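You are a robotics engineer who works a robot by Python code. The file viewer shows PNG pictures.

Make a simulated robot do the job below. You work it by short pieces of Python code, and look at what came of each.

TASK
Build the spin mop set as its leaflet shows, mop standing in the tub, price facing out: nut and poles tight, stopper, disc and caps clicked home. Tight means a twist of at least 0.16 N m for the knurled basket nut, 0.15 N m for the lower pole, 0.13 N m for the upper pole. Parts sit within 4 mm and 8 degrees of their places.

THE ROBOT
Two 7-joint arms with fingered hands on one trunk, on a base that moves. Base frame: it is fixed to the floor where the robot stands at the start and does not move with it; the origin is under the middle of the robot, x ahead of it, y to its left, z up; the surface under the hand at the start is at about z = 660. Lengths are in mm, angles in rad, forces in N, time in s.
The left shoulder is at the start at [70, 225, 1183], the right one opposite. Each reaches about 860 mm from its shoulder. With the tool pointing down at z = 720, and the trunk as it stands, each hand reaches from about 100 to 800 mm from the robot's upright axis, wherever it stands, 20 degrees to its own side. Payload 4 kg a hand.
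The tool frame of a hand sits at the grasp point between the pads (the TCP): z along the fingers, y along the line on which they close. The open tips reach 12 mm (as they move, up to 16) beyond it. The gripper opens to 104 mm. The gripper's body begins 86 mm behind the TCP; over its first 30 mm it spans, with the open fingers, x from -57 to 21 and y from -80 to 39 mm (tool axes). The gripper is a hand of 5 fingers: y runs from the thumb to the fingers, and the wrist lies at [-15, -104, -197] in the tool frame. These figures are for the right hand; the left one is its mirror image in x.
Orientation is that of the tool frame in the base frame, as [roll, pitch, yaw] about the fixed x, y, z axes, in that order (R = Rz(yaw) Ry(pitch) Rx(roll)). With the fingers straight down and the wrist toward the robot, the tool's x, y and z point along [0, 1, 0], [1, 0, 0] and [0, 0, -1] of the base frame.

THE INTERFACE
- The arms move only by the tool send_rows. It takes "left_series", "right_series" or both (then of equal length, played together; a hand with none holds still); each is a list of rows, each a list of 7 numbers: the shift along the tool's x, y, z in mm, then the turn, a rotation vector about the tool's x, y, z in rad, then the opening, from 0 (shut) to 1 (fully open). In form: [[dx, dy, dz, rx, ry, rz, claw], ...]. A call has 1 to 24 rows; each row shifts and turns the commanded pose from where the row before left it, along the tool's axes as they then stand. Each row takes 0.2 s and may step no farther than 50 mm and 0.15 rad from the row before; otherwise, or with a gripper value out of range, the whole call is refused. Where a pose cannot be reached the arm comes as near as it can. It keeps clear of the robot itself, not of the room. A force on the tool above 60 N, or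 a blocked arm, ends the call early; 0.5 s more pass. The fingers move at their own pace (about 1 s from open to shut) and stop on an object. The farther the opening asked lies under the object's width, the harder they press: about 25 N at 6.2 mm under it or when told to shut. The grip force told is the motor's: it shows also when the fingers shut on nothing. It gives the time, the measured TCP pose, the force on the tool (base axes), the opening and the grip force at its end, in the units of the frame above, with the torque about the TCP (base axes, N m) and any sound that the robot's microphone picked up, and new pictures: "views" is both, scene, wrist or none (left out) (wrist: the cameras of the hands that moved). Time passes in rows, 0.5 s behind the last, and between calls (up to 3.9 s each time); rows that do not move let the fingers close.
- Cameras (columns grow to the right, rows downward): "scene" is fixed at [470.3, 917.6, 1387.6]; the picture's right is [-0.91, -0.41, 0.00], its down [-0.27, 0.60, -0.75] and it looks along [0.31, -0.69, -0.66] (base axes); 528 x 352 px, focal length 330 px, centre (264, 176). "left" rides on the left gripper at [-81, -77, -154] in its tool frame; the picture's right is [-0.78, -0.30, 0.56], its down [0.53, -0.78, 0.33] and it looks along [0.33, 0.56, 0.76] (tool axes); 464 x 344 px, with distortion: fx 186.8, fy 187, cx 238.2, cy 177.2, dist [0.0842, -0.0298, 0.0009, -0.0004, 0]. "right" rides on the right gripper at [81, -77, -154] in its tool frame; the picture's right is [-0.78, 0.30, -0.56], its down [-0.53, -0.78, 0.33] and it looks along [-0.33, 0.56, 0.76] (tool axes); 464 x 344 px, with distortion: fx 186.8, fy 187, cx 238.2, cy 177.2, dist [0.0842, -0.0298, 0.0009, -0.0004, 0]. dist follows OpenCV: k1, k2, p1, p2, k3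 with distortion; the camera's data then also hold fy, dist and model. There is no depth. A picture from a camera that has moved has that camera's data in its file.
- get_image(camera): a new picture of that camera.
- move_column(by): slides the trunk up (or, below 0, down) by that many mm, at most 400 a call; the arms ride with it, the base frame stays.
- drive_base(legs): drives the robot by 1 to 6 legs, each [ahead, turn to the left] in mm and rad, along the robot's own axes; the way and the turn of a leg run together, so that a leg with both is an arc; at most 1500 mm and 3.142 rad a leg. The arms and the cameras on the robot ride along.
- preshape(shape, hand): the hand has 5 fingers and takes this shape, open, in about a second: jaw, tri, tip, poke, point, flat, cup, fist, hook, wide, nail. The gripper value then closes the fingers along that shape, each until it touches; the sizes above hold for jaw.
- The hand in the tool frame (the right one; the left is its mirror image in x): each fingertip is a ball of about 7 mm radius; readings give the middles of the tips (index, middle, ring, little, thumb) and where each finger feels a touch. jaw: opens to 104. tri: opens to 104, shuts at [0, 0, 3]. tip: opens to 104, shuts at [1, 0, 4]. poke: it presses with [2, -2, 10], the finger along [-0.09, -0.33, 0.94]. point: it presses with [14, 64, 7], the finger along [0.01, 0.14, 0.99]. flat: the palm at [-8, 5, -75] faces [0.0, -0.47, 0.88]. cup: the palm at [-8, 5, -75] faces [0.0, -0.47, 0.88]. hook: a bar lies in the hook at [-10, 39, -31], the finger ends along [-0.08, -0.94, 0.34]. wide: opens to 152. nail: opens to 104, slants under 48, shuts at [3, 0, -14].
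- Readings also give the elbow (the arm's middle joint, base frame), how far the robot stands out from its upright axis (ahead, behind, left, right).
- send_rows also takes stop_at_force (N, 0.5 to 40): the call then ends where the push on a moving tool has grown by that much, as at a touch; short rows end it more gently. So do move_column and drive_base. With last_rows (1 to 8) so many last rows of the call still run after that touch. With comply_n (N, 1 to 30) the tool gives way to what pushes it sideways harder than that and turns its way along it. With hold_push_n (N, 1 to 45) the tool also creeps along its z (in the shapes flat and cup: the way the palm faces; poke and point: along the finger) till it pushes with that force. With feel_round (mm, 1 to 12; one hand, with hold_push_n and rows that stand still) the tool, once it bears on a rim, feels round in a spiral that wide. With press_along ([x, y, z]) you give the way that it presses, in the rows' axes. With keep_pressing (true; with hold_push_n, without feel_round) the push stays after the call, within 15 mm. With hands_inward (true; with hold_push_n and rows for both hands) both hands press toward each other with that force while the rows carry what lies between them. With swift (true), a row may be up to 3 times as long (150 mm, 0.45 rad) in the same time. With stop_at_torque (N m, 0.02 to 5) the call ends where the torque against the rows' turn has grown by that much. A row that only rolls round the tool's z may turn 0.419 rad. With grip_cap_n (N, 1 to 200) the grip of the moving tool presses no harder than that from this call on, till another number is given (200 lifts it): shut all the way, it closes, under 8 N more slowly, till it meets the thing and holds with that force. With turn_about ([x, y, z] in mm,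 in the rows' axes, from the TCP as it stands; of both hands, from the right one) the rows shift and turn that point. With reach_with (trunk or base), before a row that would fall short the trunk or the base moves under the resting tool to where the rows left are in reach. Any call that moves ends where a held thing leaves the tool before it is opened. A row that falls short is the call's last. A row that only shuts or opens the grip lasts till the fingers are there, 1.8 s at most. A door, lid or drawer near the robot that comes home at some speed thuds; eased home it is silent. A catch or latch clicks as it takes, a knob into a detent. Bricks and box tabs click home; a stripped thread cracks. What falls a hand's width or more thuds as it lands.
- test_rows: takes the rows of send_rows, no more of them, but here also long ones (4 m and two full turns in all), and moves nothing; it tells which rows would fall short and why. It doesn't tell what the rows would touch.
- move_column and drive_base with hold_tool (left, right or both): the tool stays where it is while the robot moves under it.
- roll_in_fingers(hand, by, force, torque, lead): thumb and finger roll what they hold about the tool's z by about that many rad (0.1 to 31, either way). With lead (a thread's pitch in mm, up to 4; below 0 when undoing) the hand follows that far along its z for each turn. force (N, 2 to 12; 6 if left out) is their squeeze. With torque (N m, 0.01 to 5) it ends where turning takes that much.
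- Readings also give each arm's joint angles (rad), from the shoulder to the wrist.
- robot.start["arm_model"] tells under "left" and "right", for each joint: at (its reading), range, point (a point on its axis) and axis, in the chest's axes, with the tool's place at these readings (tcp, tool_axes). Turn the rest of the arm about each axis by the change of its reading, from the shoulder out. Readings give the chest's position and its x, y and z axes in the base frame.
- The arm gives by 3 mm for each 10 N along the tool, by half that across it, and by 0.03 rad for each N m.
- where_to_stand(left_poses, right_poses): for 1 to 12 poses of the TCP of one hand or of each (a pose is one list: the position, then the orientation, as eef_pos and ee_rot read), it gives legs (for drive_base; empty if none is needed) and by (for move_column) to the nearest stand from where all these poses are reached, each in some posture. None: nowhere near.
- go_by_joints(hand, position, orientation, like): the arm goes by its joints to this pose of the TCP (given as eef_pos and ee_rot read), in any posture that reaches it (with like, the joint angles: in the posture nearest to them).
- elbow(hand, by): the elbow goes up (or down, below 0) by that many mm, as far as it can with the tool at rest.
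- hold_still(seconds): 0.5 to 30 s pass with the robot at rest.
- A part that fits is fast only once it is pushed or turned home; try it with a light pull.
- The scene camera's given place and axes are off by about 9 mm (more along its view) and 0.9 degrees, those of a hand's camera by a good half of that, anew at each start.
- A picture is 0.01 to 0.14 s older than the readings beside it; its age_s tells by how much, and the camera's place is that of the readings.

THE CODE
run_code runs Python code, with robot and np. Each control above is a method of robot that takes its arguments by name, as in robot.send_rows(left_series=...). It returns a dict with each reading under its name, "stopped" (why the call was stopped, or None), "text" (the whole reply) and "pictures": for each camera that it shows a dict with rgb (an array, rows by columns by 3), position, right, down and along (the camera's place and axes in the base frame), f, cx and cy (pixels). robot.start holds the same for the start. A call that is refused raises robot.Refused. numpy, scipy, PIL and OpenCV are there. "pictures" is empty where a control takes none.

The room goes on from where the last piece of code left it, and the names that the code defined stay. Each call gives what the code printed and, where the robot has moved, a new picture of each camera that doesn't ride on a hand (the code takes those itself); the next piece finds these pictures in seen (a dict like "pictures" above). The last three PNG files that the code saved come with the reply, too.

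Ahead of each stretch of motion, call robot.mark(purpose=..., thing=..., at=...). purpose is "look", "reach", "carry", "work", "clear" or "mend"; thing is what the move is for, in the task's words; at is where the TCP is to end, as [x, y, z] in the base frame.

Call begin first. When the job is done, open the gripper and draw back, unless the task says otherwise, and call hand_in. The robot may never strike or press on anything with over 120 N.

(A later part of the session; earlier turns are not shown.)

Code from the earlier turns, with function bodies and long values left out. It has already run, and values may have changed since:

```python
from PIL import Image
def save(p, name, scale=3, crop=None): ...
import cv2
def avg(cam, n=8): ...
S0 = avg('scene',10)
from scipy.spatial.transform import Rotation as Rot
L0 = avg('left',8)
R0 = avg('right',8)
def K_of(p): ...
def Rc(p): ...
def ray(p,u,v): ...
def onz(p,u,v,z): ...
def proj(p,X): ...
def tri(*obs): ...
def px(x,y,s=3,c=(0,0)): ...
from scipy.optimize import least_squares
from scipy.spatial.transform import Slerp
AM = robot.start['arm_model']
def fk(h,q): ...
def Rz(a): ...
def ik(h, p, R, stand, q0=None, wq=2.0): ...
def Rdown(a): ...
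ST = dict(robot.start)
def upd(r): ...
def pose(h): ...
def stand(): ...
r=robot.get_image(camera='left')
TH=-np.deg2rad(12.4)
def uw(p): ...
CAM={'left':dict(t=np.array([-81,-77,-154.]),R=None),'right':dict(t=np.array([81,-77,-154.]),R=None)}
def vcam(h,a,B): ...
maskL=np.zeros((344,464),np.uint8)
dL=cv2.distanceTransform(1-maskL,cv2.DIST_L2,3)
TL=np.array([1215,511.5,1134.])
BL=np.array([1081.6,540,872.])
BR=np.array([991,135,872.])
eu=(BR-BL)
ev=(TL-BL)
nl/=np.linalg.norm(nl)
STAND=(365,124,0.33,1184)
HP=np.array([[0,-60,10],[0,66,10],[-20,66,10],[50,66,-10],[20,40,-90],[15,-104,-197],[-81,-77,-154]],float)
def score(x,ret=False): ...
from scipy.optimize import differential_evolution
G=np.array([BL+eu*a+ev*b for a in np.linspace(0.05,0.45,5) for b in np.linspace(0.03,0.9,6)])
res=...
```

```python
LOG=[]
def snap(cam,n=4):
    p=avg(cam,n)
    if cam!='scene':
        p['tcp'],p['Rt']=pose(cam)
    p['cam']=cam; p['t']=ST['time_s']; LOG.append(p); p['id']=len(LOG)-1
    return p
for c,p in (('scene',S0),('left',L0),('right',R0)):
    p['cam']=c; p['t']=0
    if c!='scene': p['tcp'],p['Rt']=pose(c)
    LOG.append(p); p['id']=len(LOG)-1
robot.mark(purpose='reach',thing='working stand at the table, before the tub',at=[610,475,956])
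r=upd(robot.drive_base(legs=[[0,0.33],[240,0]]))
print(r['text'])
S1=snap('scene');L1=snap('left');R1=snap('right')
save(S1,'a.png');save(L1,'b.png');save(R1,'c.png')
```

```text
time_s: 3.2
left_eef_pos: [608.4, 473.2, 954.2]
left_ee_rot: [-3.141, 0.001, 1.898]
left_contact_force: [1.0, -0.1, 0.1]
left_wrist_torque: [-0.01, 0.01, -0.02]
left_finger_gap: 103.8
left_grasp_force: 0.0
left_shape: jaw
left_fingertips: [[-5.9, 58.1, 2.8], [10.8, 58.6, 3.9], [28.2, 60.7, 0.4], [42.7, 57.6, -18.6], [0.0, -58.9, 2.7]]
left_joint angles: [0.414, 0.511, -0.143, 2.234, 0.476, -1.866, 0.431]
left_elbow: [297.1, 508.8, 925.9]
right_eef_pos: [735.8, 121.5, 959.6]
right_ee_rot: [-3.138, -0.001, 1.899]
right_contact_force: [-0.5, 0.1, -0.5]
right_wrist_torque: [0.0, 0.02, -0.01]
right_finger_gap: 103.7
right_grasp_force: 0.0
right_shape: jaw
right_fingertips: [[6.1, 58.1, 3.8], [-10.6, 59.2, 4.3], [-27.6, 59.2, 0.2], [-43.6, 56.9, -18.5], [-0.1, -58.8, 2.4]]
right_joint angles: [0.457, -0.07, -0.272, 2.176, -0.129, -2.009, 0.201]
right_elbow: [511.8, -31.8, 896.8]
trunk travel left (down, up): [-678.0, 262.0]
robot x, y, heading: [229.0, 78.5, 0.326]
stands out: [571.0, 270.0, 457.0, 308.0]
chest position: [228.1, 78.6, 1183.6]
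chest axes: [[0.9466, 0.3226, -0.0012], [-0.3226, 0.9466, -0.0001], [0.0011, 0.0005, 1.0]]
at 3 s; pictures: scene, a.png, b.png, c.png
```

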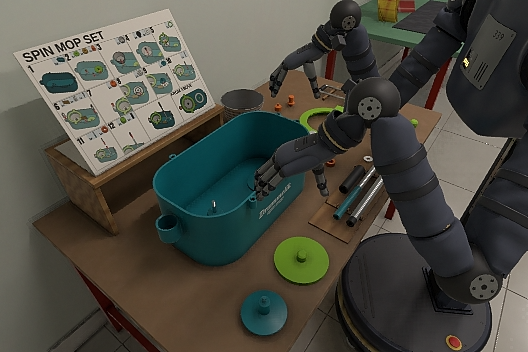

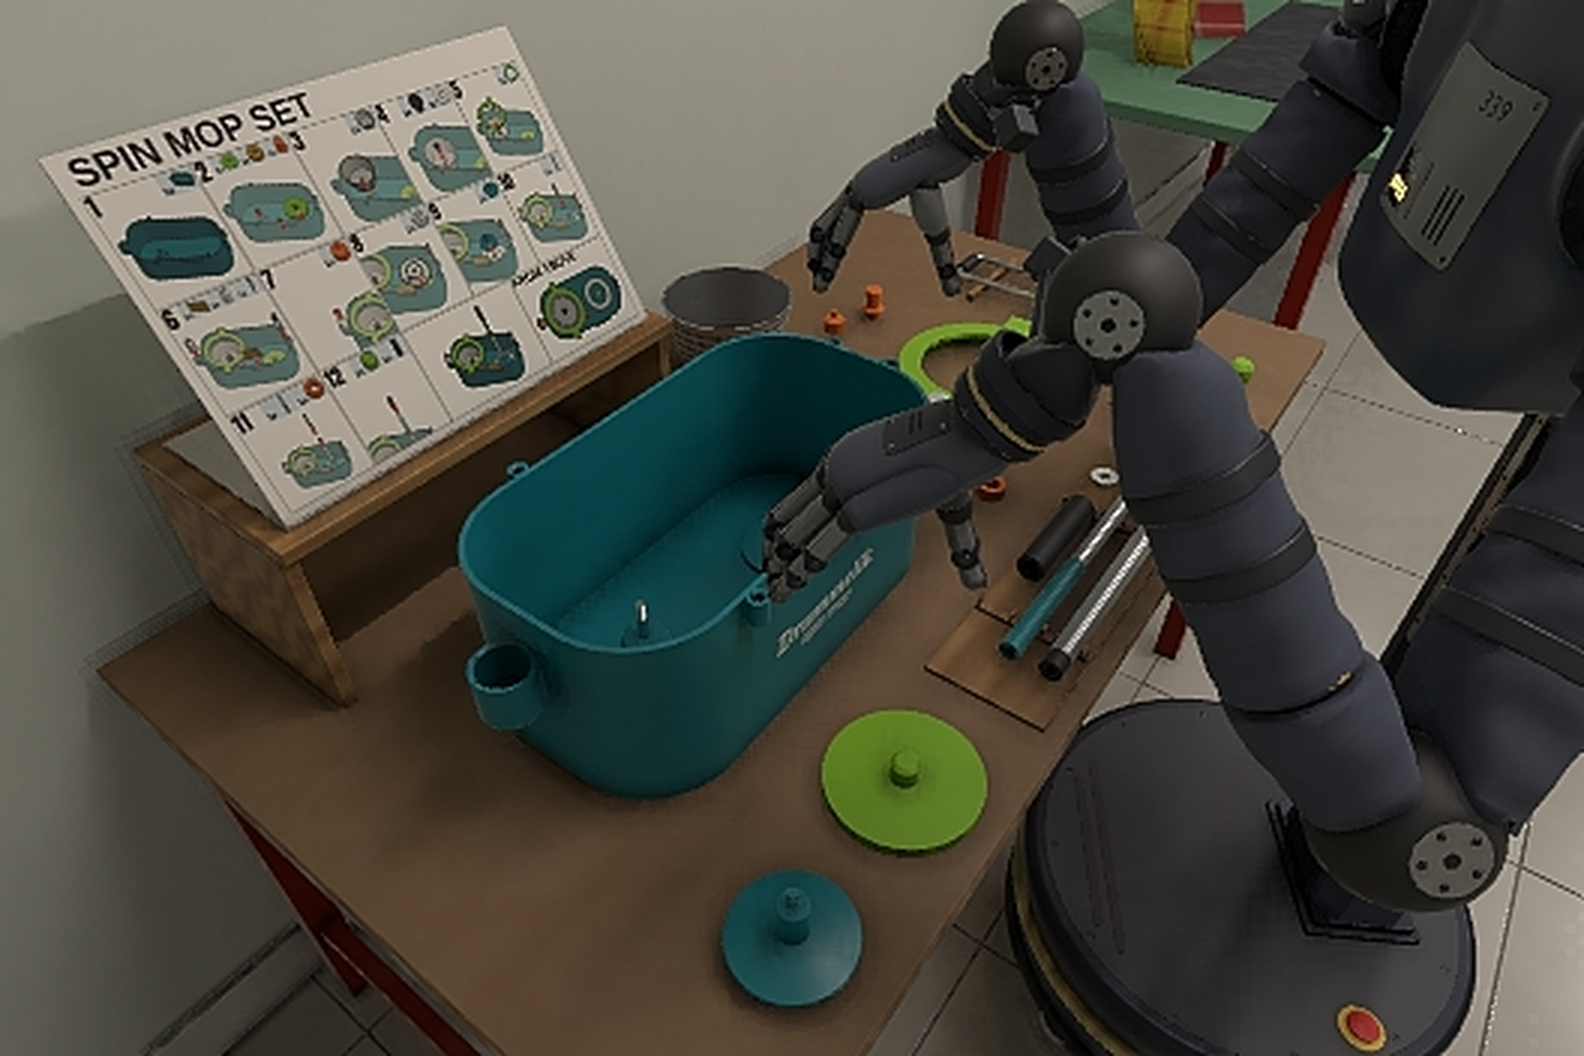

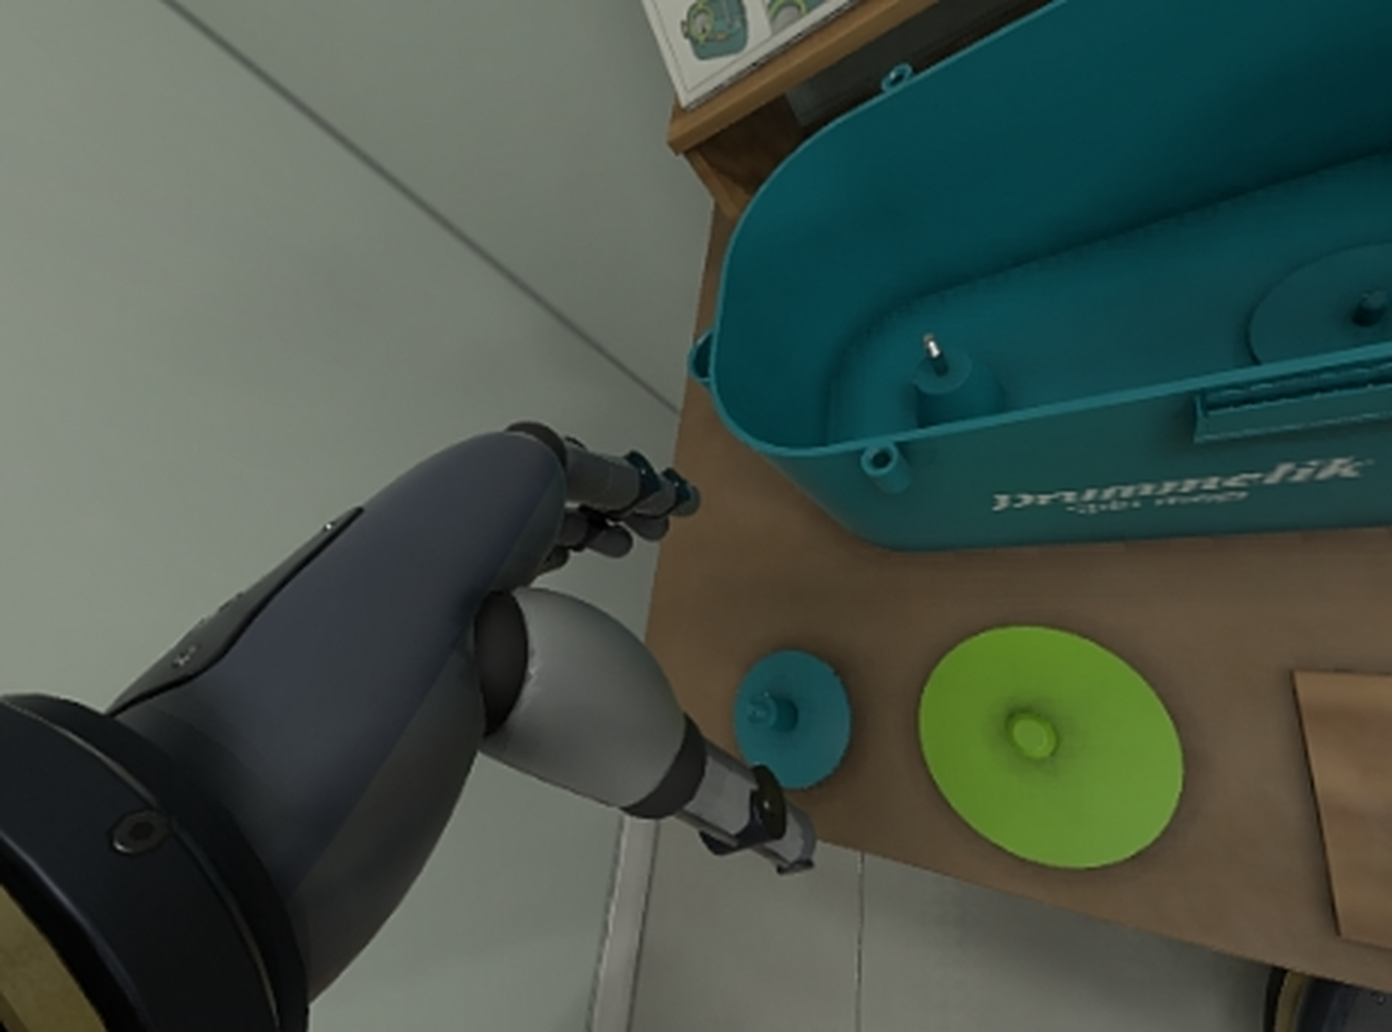

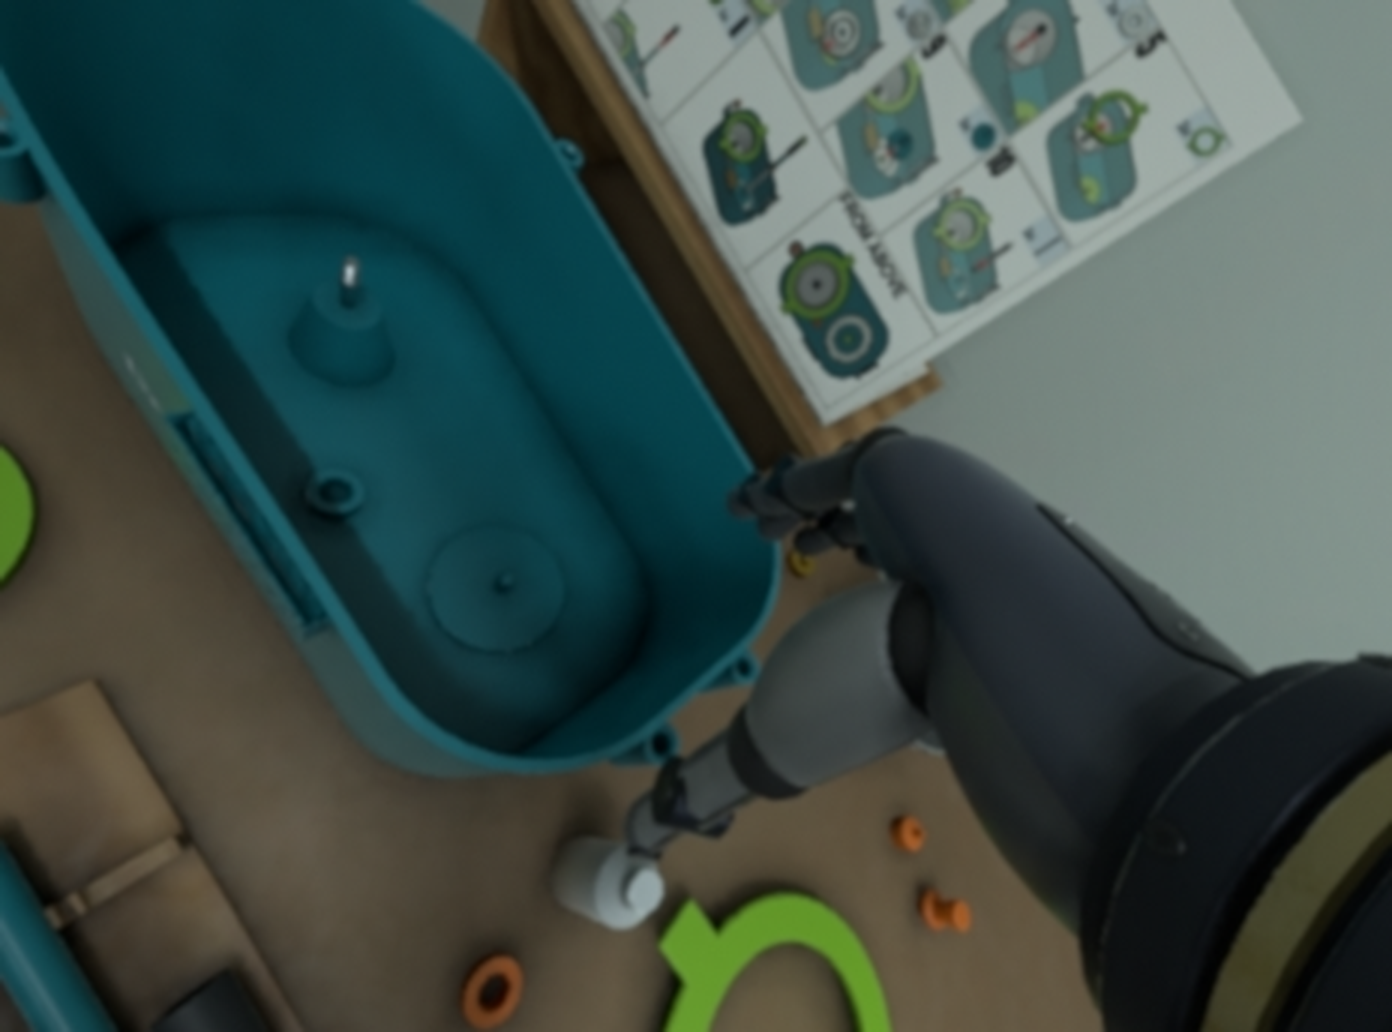

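```python
def rel(X,s=None):
    s=s or stand(); return Rz(-s[2])@(np.array(X,float)-[s[0],s[1],0])
for xy in [(1430,405),(1560,412),(1340,262)]:
    print(xy,[rel(onz(S1,*px(*xy),z)) for z in (800,850,900,950,1000)])

def rv(A,B): return Rot.from_matrix(A.T@B).as_rotvec()
GRIP={'left':1.0,'right':1.0}
def plan(h,wps,v=40.,w=0.12,rad=50.,start=None,n=None,vend=None):
    """wps: list of (pos,R or None,grip or None); rounded corners, eased ends; returns list of (p,R,g)"""
    p0,R0_=start if start is not None else pose(h)
    Ps=[np.array(p0,float)];Rs=[R0_];Gs=[GRIP[h]]
    for wp in wps:
        wp=list(wp)+[None]*(3-len(wp))
        Ps.append(Ps[-1] if wp[0] is None else np.array(wp[0],float)); Rs.append(Rs[-1] if wp[1] is None else wp[1]); Gs.append(Gs[-1] if wp[2] is None else wp[2])
    L=[max(np.linalg.norm(Ps[i+1]-Ps[i]),np.linalg.norm(rv(Rs[i],Rs[i+1]))*v/w,1e-3) for i in range(len(Ps)-1)]
    s=np.r_[0,np.cumsum(L)]
    N=1200; ss=np.linspace(0,s[-1],N)
    Pd=np.array([np.interp(ss,s,np.array(Ps)[:,k]) for k in range(3)]).T
    Q=Slerp(s,Rot.from_matrix(np.array(Rs)))(np.clip(ss,0,s[-1])).as_quat()
    for i in range(1,N):
        if Q[i]@Q[i-1]<0: Q[i]*=-1
    Gd=np.interp(ss,s,Gs)
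    X=np.c_[Pd,Q]; Y=X.copy(); cs=np.r_[np.zeros((1,7)),np.cumsum(X,0)]
    k=int(rad/s[-1]*N)
    for i in range(N):
        m=min(k,i//2,(N-1-i)//2); Y[i]=(cs[i+m+1]-cs[i-m])/(2*m+1)
    Rd=Rot.from_quat(Y[:,3:])
    dc=np.maximum(np.linalg.norm(np.diff(Y[:,:3],axis=0),axis=1)/v,(Rd[:-1].inv()*Rd[1:]).magnitude()/w)+1e-9
    c=np.r_[0,np.cumsum(dc)]
    if n is None: n=int(np.ceil(c[-1]+1.5))
    t=(np.arange(n)+0.5)
    vel=np.minimum(1,np.minimum(t/1.5,(n-t)/1.8)); tt=np.cumsum(vel)/vel.sum()*c[-1]
    idx=np.clip(np.searchsorted(c,tt-1e-9),0,N-1); idx[-1]=N-1
    return [(p0,R0_,Gs[0])]+[(Y[i,:3],Rd[i].as_matrix(),float(Gd[i])) for i in idx]
def torows(path):
    return [[*map(float,a[1].T@(b[0]-a[0])),*map(float,rv(a[1],b[1])),float(np.clip(b[2],0,1))] for a,b in zip(path[:-1],path[1:])]
def brief(r,hs=('left','right')):
    s='t=%.1f stopped=%s'%(ST['time_s'],r.get('stopped'))
    for h in hs:
        a,B=pose(h)
        s+='\n %s p=%s yaw=%.3f z=%s F=%s T=%s gap=%.1f gf=%.1f elbow=%s q=%s'%(h,a,np.arctan2(B[1,1],B[0,1]),np.round(B[:,2],3).tolist(),ST[h+'_contact_force'],ST[h+'_wrist_torque'],ST[h+'_finger_gap'],ST[h+'_grasp_force'],ST[h+'_elbow'],np.round(ST[h+'_joint angles'],2).tolist())
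    known=('time_s','left_','right_','trunk travel','robot x','stands out','chest ')
    ex=[l for l in r['text'].split('\n') if not l.startswith(known) or 'touch' in l.split(':')[0]]
    print(s+('\n '+' | '.join(ex) if ex else ''))
def send(quiet=False,**kw):
    ser={k:kw.pop(k) for k in ('left','right') if k in kw}
    n=len(next(iter(ser.values()))); k=int(np.ceil(n/24)); m=int(np.ceil(n/k))
    for i in range(0,n,m):
        r=upd(robot.send_rows(**{h+'_series':s[i:i+m] for h,s in ser.items()},**kw))
        for h,s in ser.items(): GRIP[h]=s[i:i+m][-1][6]
        if r.get('stopped'): break
    if not quiet: brief(r,tuple(ser))
    return r
def go(h,wps,v=40.,w=0.12,rad=50.,**kw):
    return send(**{h:torows(plan(h,wps,v,w,rad))},**kw)
def test(h,wps,v=40.,w=0.12,rad=50.,start=None):
    path=plan(h,wps,v,w,rad); k=int(np.ceil((len(path)-1)/23))
    path=path[:-1:k]+[path[-1]]
    print(robot.test_rows(**{h+'_series':torows(path)})['text'])
def sim(h,wps,st=None,q0=None,start=None,step=2):
    st=st or stand(); q=np.array(ST[h+'_joint angles'] if q0 is None else q0)
    path=plan(h,wps,start=start)
    for p,R,g in path[:-1:step]+[path[-1]]:
        q,e,pts=ik(h,p,R,st,q); print(p.round(0),'e=%.1f'%e,q,'elb',pts[3].round(0))
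    return q
```

```text
(1430, 405) [array([ -85.53, -209.61,  800.  ]), array([ -35.72, -130.85,  850.  ]), array([ 14.1 , -52.08, 900.  ]), array([ 63.92,  26.68, 950.  ]), array([ 113.73,  105.44, 1000.  ])]
(1560, 412) [array([-215.19, -208.71,  800.  ]), array([-154.35, -130.02,  850.  ]), array([-93.5 , -51.33, 900.  ]), array([-32.65,  27.35, 950.  ]), array([  28.2 ,  106.04, 1000.  ])]
(1340, 262) [array([ -96.88, -540.92,  800.  ]), array([ -46.1 , -433.97,  850.  ]), array([   4.68, -327.01,  900.  ]), array([  55.46, -220.06,  950.  ]), array([ 106.24, -113.1 , 1000.  ])]
at 3 s; pictures: none, as the robot has not moved
```

```python
robot.mark(purpose='reach',thing='working stand at the table, before the tub',at=[741,518,955])
r=upd(robot.drive_base(legs=[[140,0]])); brief(r); print(stand())
S2=snap('scene');L2=snap('left');R2=snap('right')
save(L2,'b.png');save(R2,'c.png')
Rlook=Rdown(0.1)@Rot.from_euler('xy',[-0.59,-0.47]).as_matrix()
sim('left',[([1015,560,995],Rlook)])
test('left',[([1015,560,995],Rlook)])
```

```text
t=4.8 stopped=None
 left p=[740.9 518.1 954.9] yaw=0.327 z=[-0.0, -0.001, -1.0] F=[0.1, 0.1, 0.0] T=[0.01, 0.0, -0.03] gap=103.8 gf=0.0 elbow=[430.5, 550.8, 928.0] q=[0.41, 0.51, -0.14, 2.23, 0.48, -1.87, 0.43]
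 right p=[868.3 168.  959.6] yaw=0.328 z=[-0.004, -0.0, -1.0] F=[-0.8, -0.6, -0.2] T=[0.01, 0.03, -0.02] gap=103.7 gf=0.2 elbow=[643.0, 11.7, 894.8] q=[0.46, -0.07, -0.27, 2.18, -0.13, -2.01, 0.2]
(361.5, 123.8, np.float64(0.3284864823725674), 1182.3)
[741. 518. 955.] e=0.0 [ 0.42  0.51 -0.14  2.24  0.48 -1.87  0.43] elb [432. 553. 926.]
[790. 526. 962.] e=0.0 [ 0.45  0.47 -0.12  2.12  0.49 -1.7   0.39] elb [447. 545. 925.]
[864. 537. 973.] e=0.0 [ 0.52  0.39 -0.1   1.91  0.51 -1.44  0.33] elb [474. 531. 926.]
[937. 548. 984.] e=0.0 [ 0.6   0.31 -0.07  1.67  0.58 -1.17  0.23] elb [506. 516. 934.]
[1005.  558.  994.] e=0.0 [ 0.71  0.24 -0.05  1.38  0.7  -0.91  0.07] elb [541. 505. 952.]
[1015.  560.  995.] e=0.0 [ 0.73  0.23 -0.05  1.33  0.73 -0.87  0.04] elb [547. 504. 956.]
every row is in reach
left fingertips at the last pose, as now bent (base frame): [[1063.0, 573.0, 1024.0], [1063.0, 588.0, 1017.0], [1059.0, 605.0, 1012.0], [1044.0, 623.0, 1018.0], [968.0, 540.0, 964.0]]
at 5 s; pictures: scene, b.png, c.png
```

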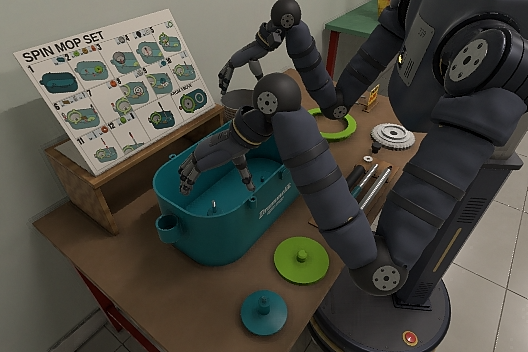

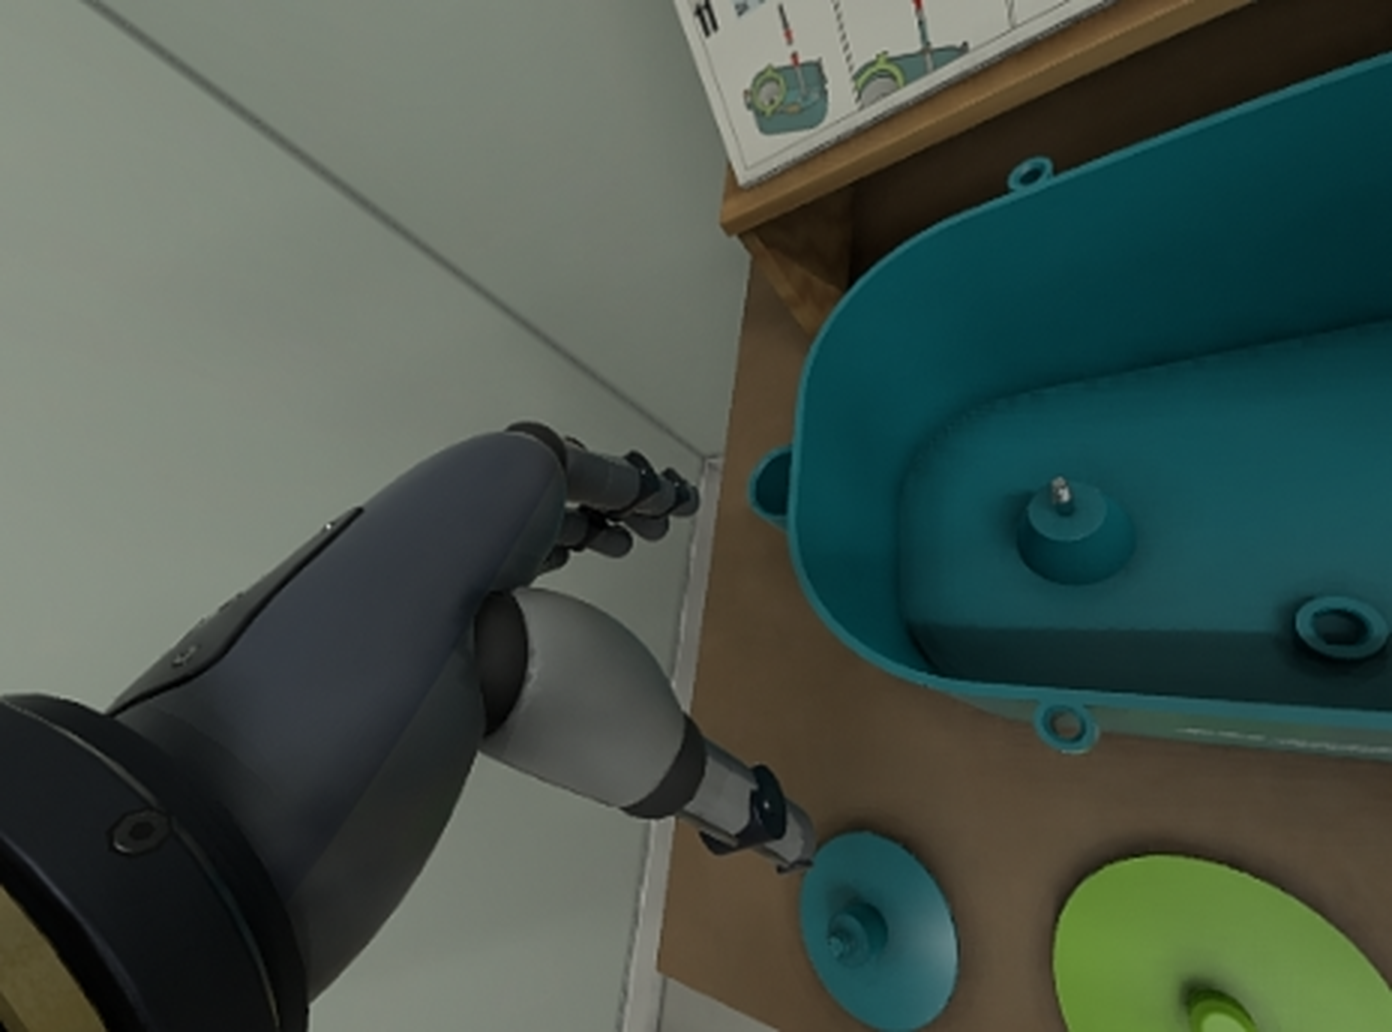

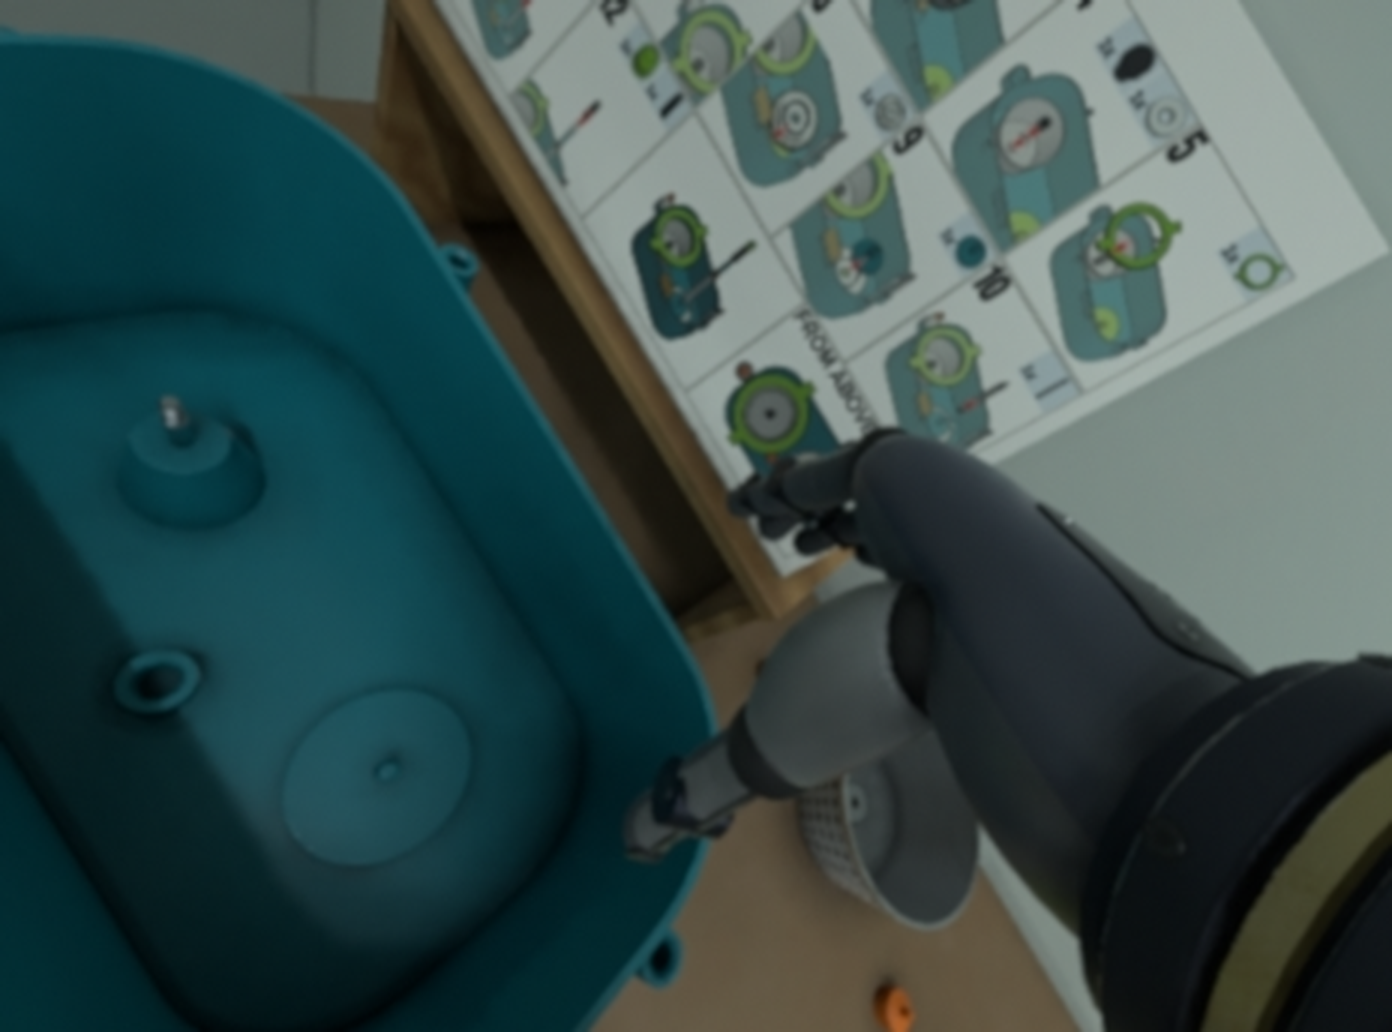

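```python
robot.mark(purpose='look',thing='leaflet',at=[1020,560,992])
r=go('left',[([1020,560,992],Rlook)])
L3=snap('left',8)
def rect(p,O,EU,EV,W,Hh):
    a,b=np.meshgrid(np.linspace(0,1,W),np.linspace(1,0,Hh))
    X=O+a.reshape(-1,1)*EU+b.reshape(-1,1)*EV
    uv=proj(p,X).reshape(Hh,W,2).astype(np.float32)
    return cv2.remap(p['rgb'].astype(np.float32),uv[...,0],uv[...,1],cv2.INTER_LANCZOS4)
w_=rect(L3,BL-0.03*eu-0.03*ev,eu*0.8,ev*0.98,1500,1300)
Image.fromarray(np.clip(w_*1.4,0,255).astype(np.uint8)).save('leaf.png'); save(L3,'b.png')
```

```text
t=7.0 stopped=None
 left p=[1018.3  559.2  991.3] yaw=0.399 z=[0.589, -0.316, -0.744] F=[1.2, 0.0, 0.6] T=[-0.01, -0.01, 0.01] gap=103.8 gf=0.1 elbow=[549.1, 508.5, 962.0] q=[0.74, 0.24, -0.07, 1.31, 0.74, -0.84, 0.04]
 left joints allow a turn about the tool's z of: [1.222, -2.269]
at 7 s; pictures: scene, leaf.png, b.png
```

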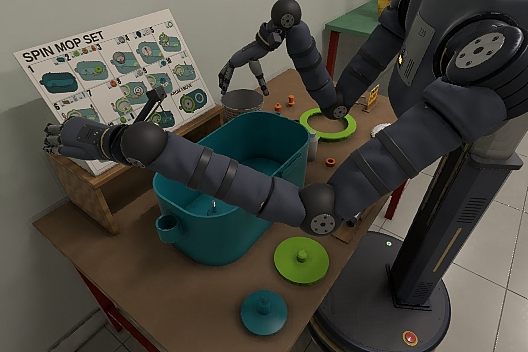

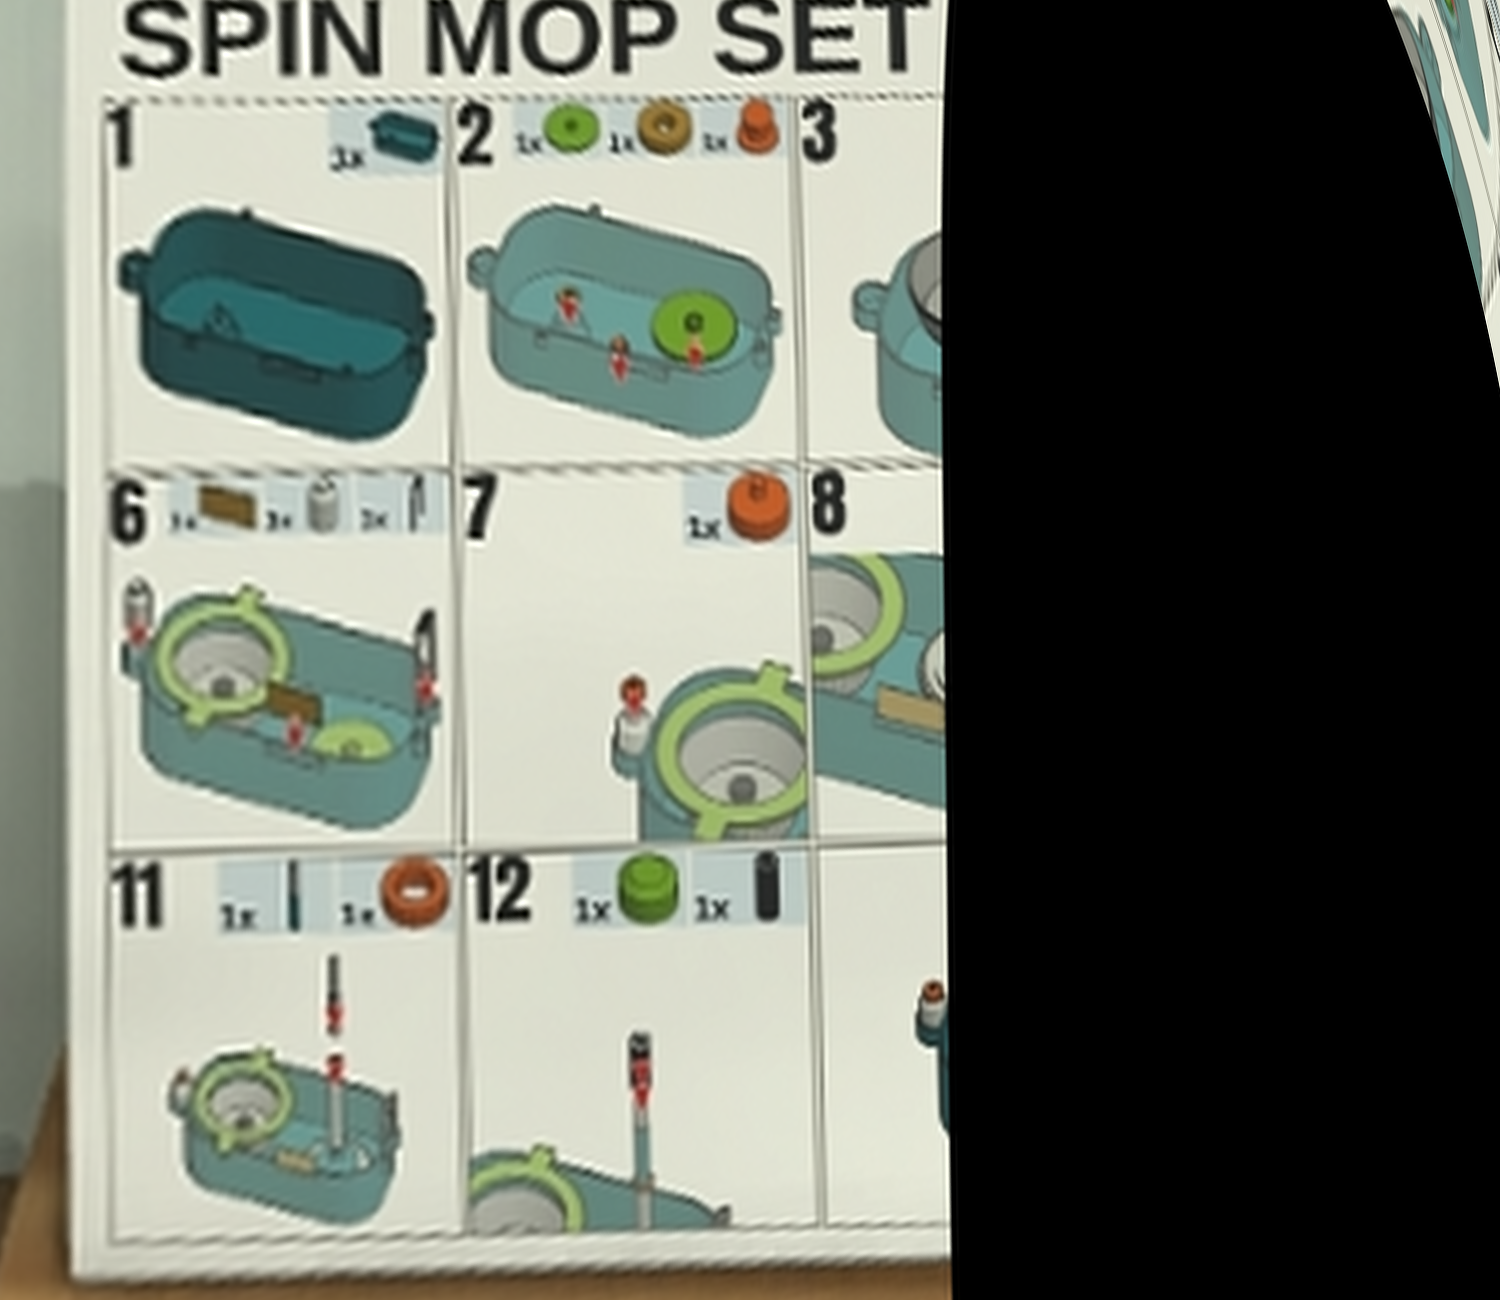

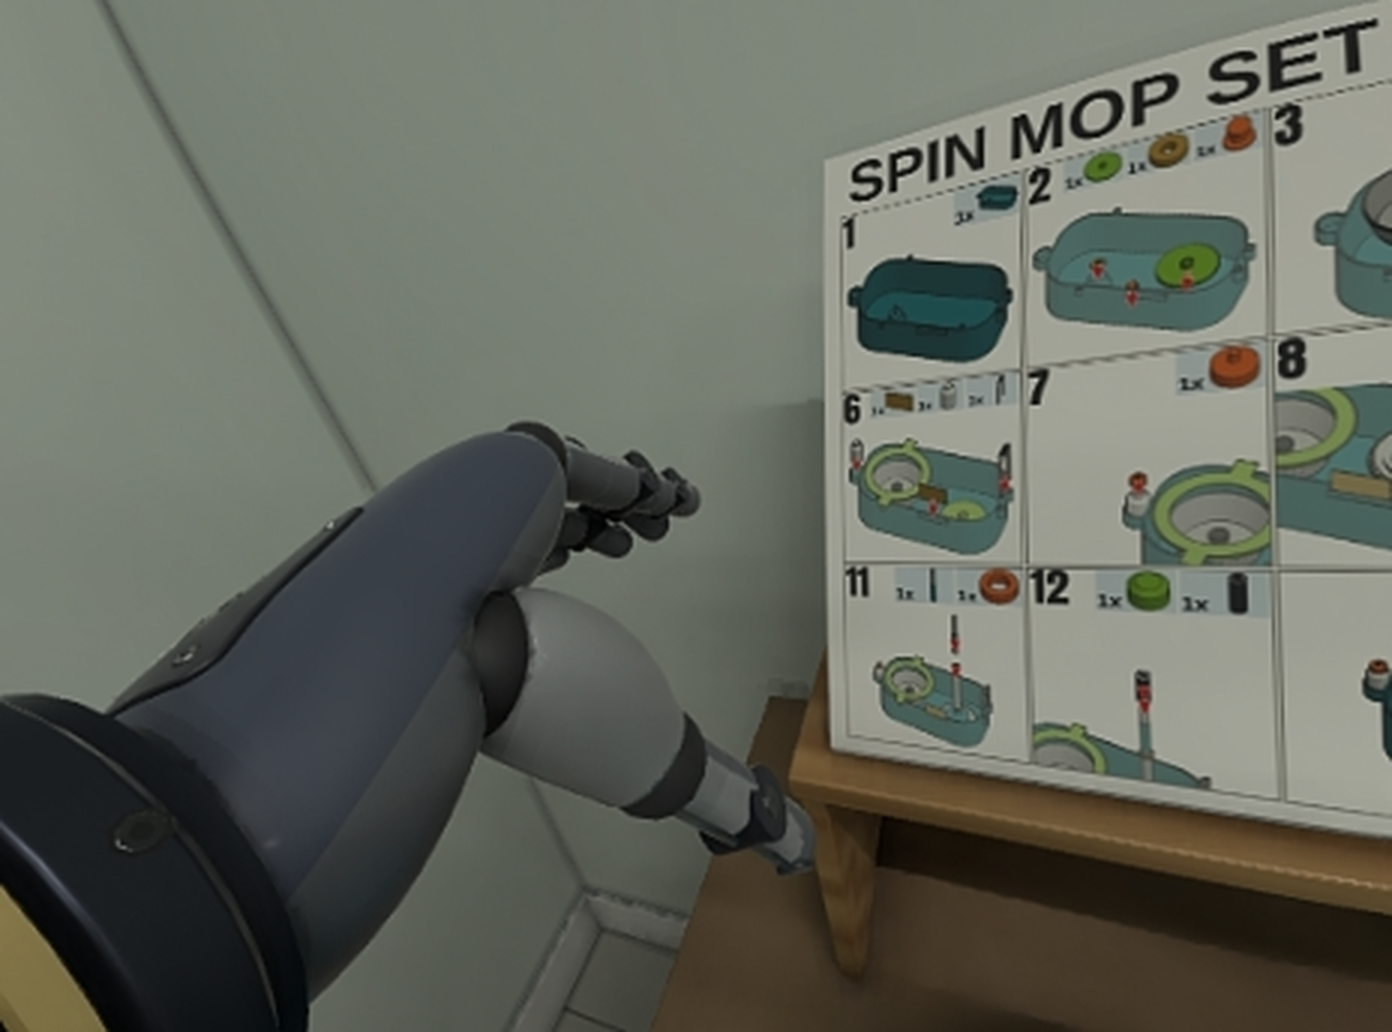

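```python
w_=rect(R2,BL+0.35*eu-0.05*ev,eu*0.68,ev*0.98,1400,1400)
Image.fromarray(np.clip(w_*1.6,0,255).astype(np.uint8)).save('leaf.png')
def saveb(p,name,scale,crop=None,gain=1.5):
    q=dict(p); q['rgb']=np.clip(255*(np.asarray(p['rgb'])/255.*gain)**0.85,0,255); save(q,name,scale,crop)
saveb(L3,'b.png',10,(275,180,435,275),1.3)
saveb(L3,'c.png',10,(275,30,435,190),1.3)
```

```text
at 7 s; pictures: leaf.png, b.png, c.png
```

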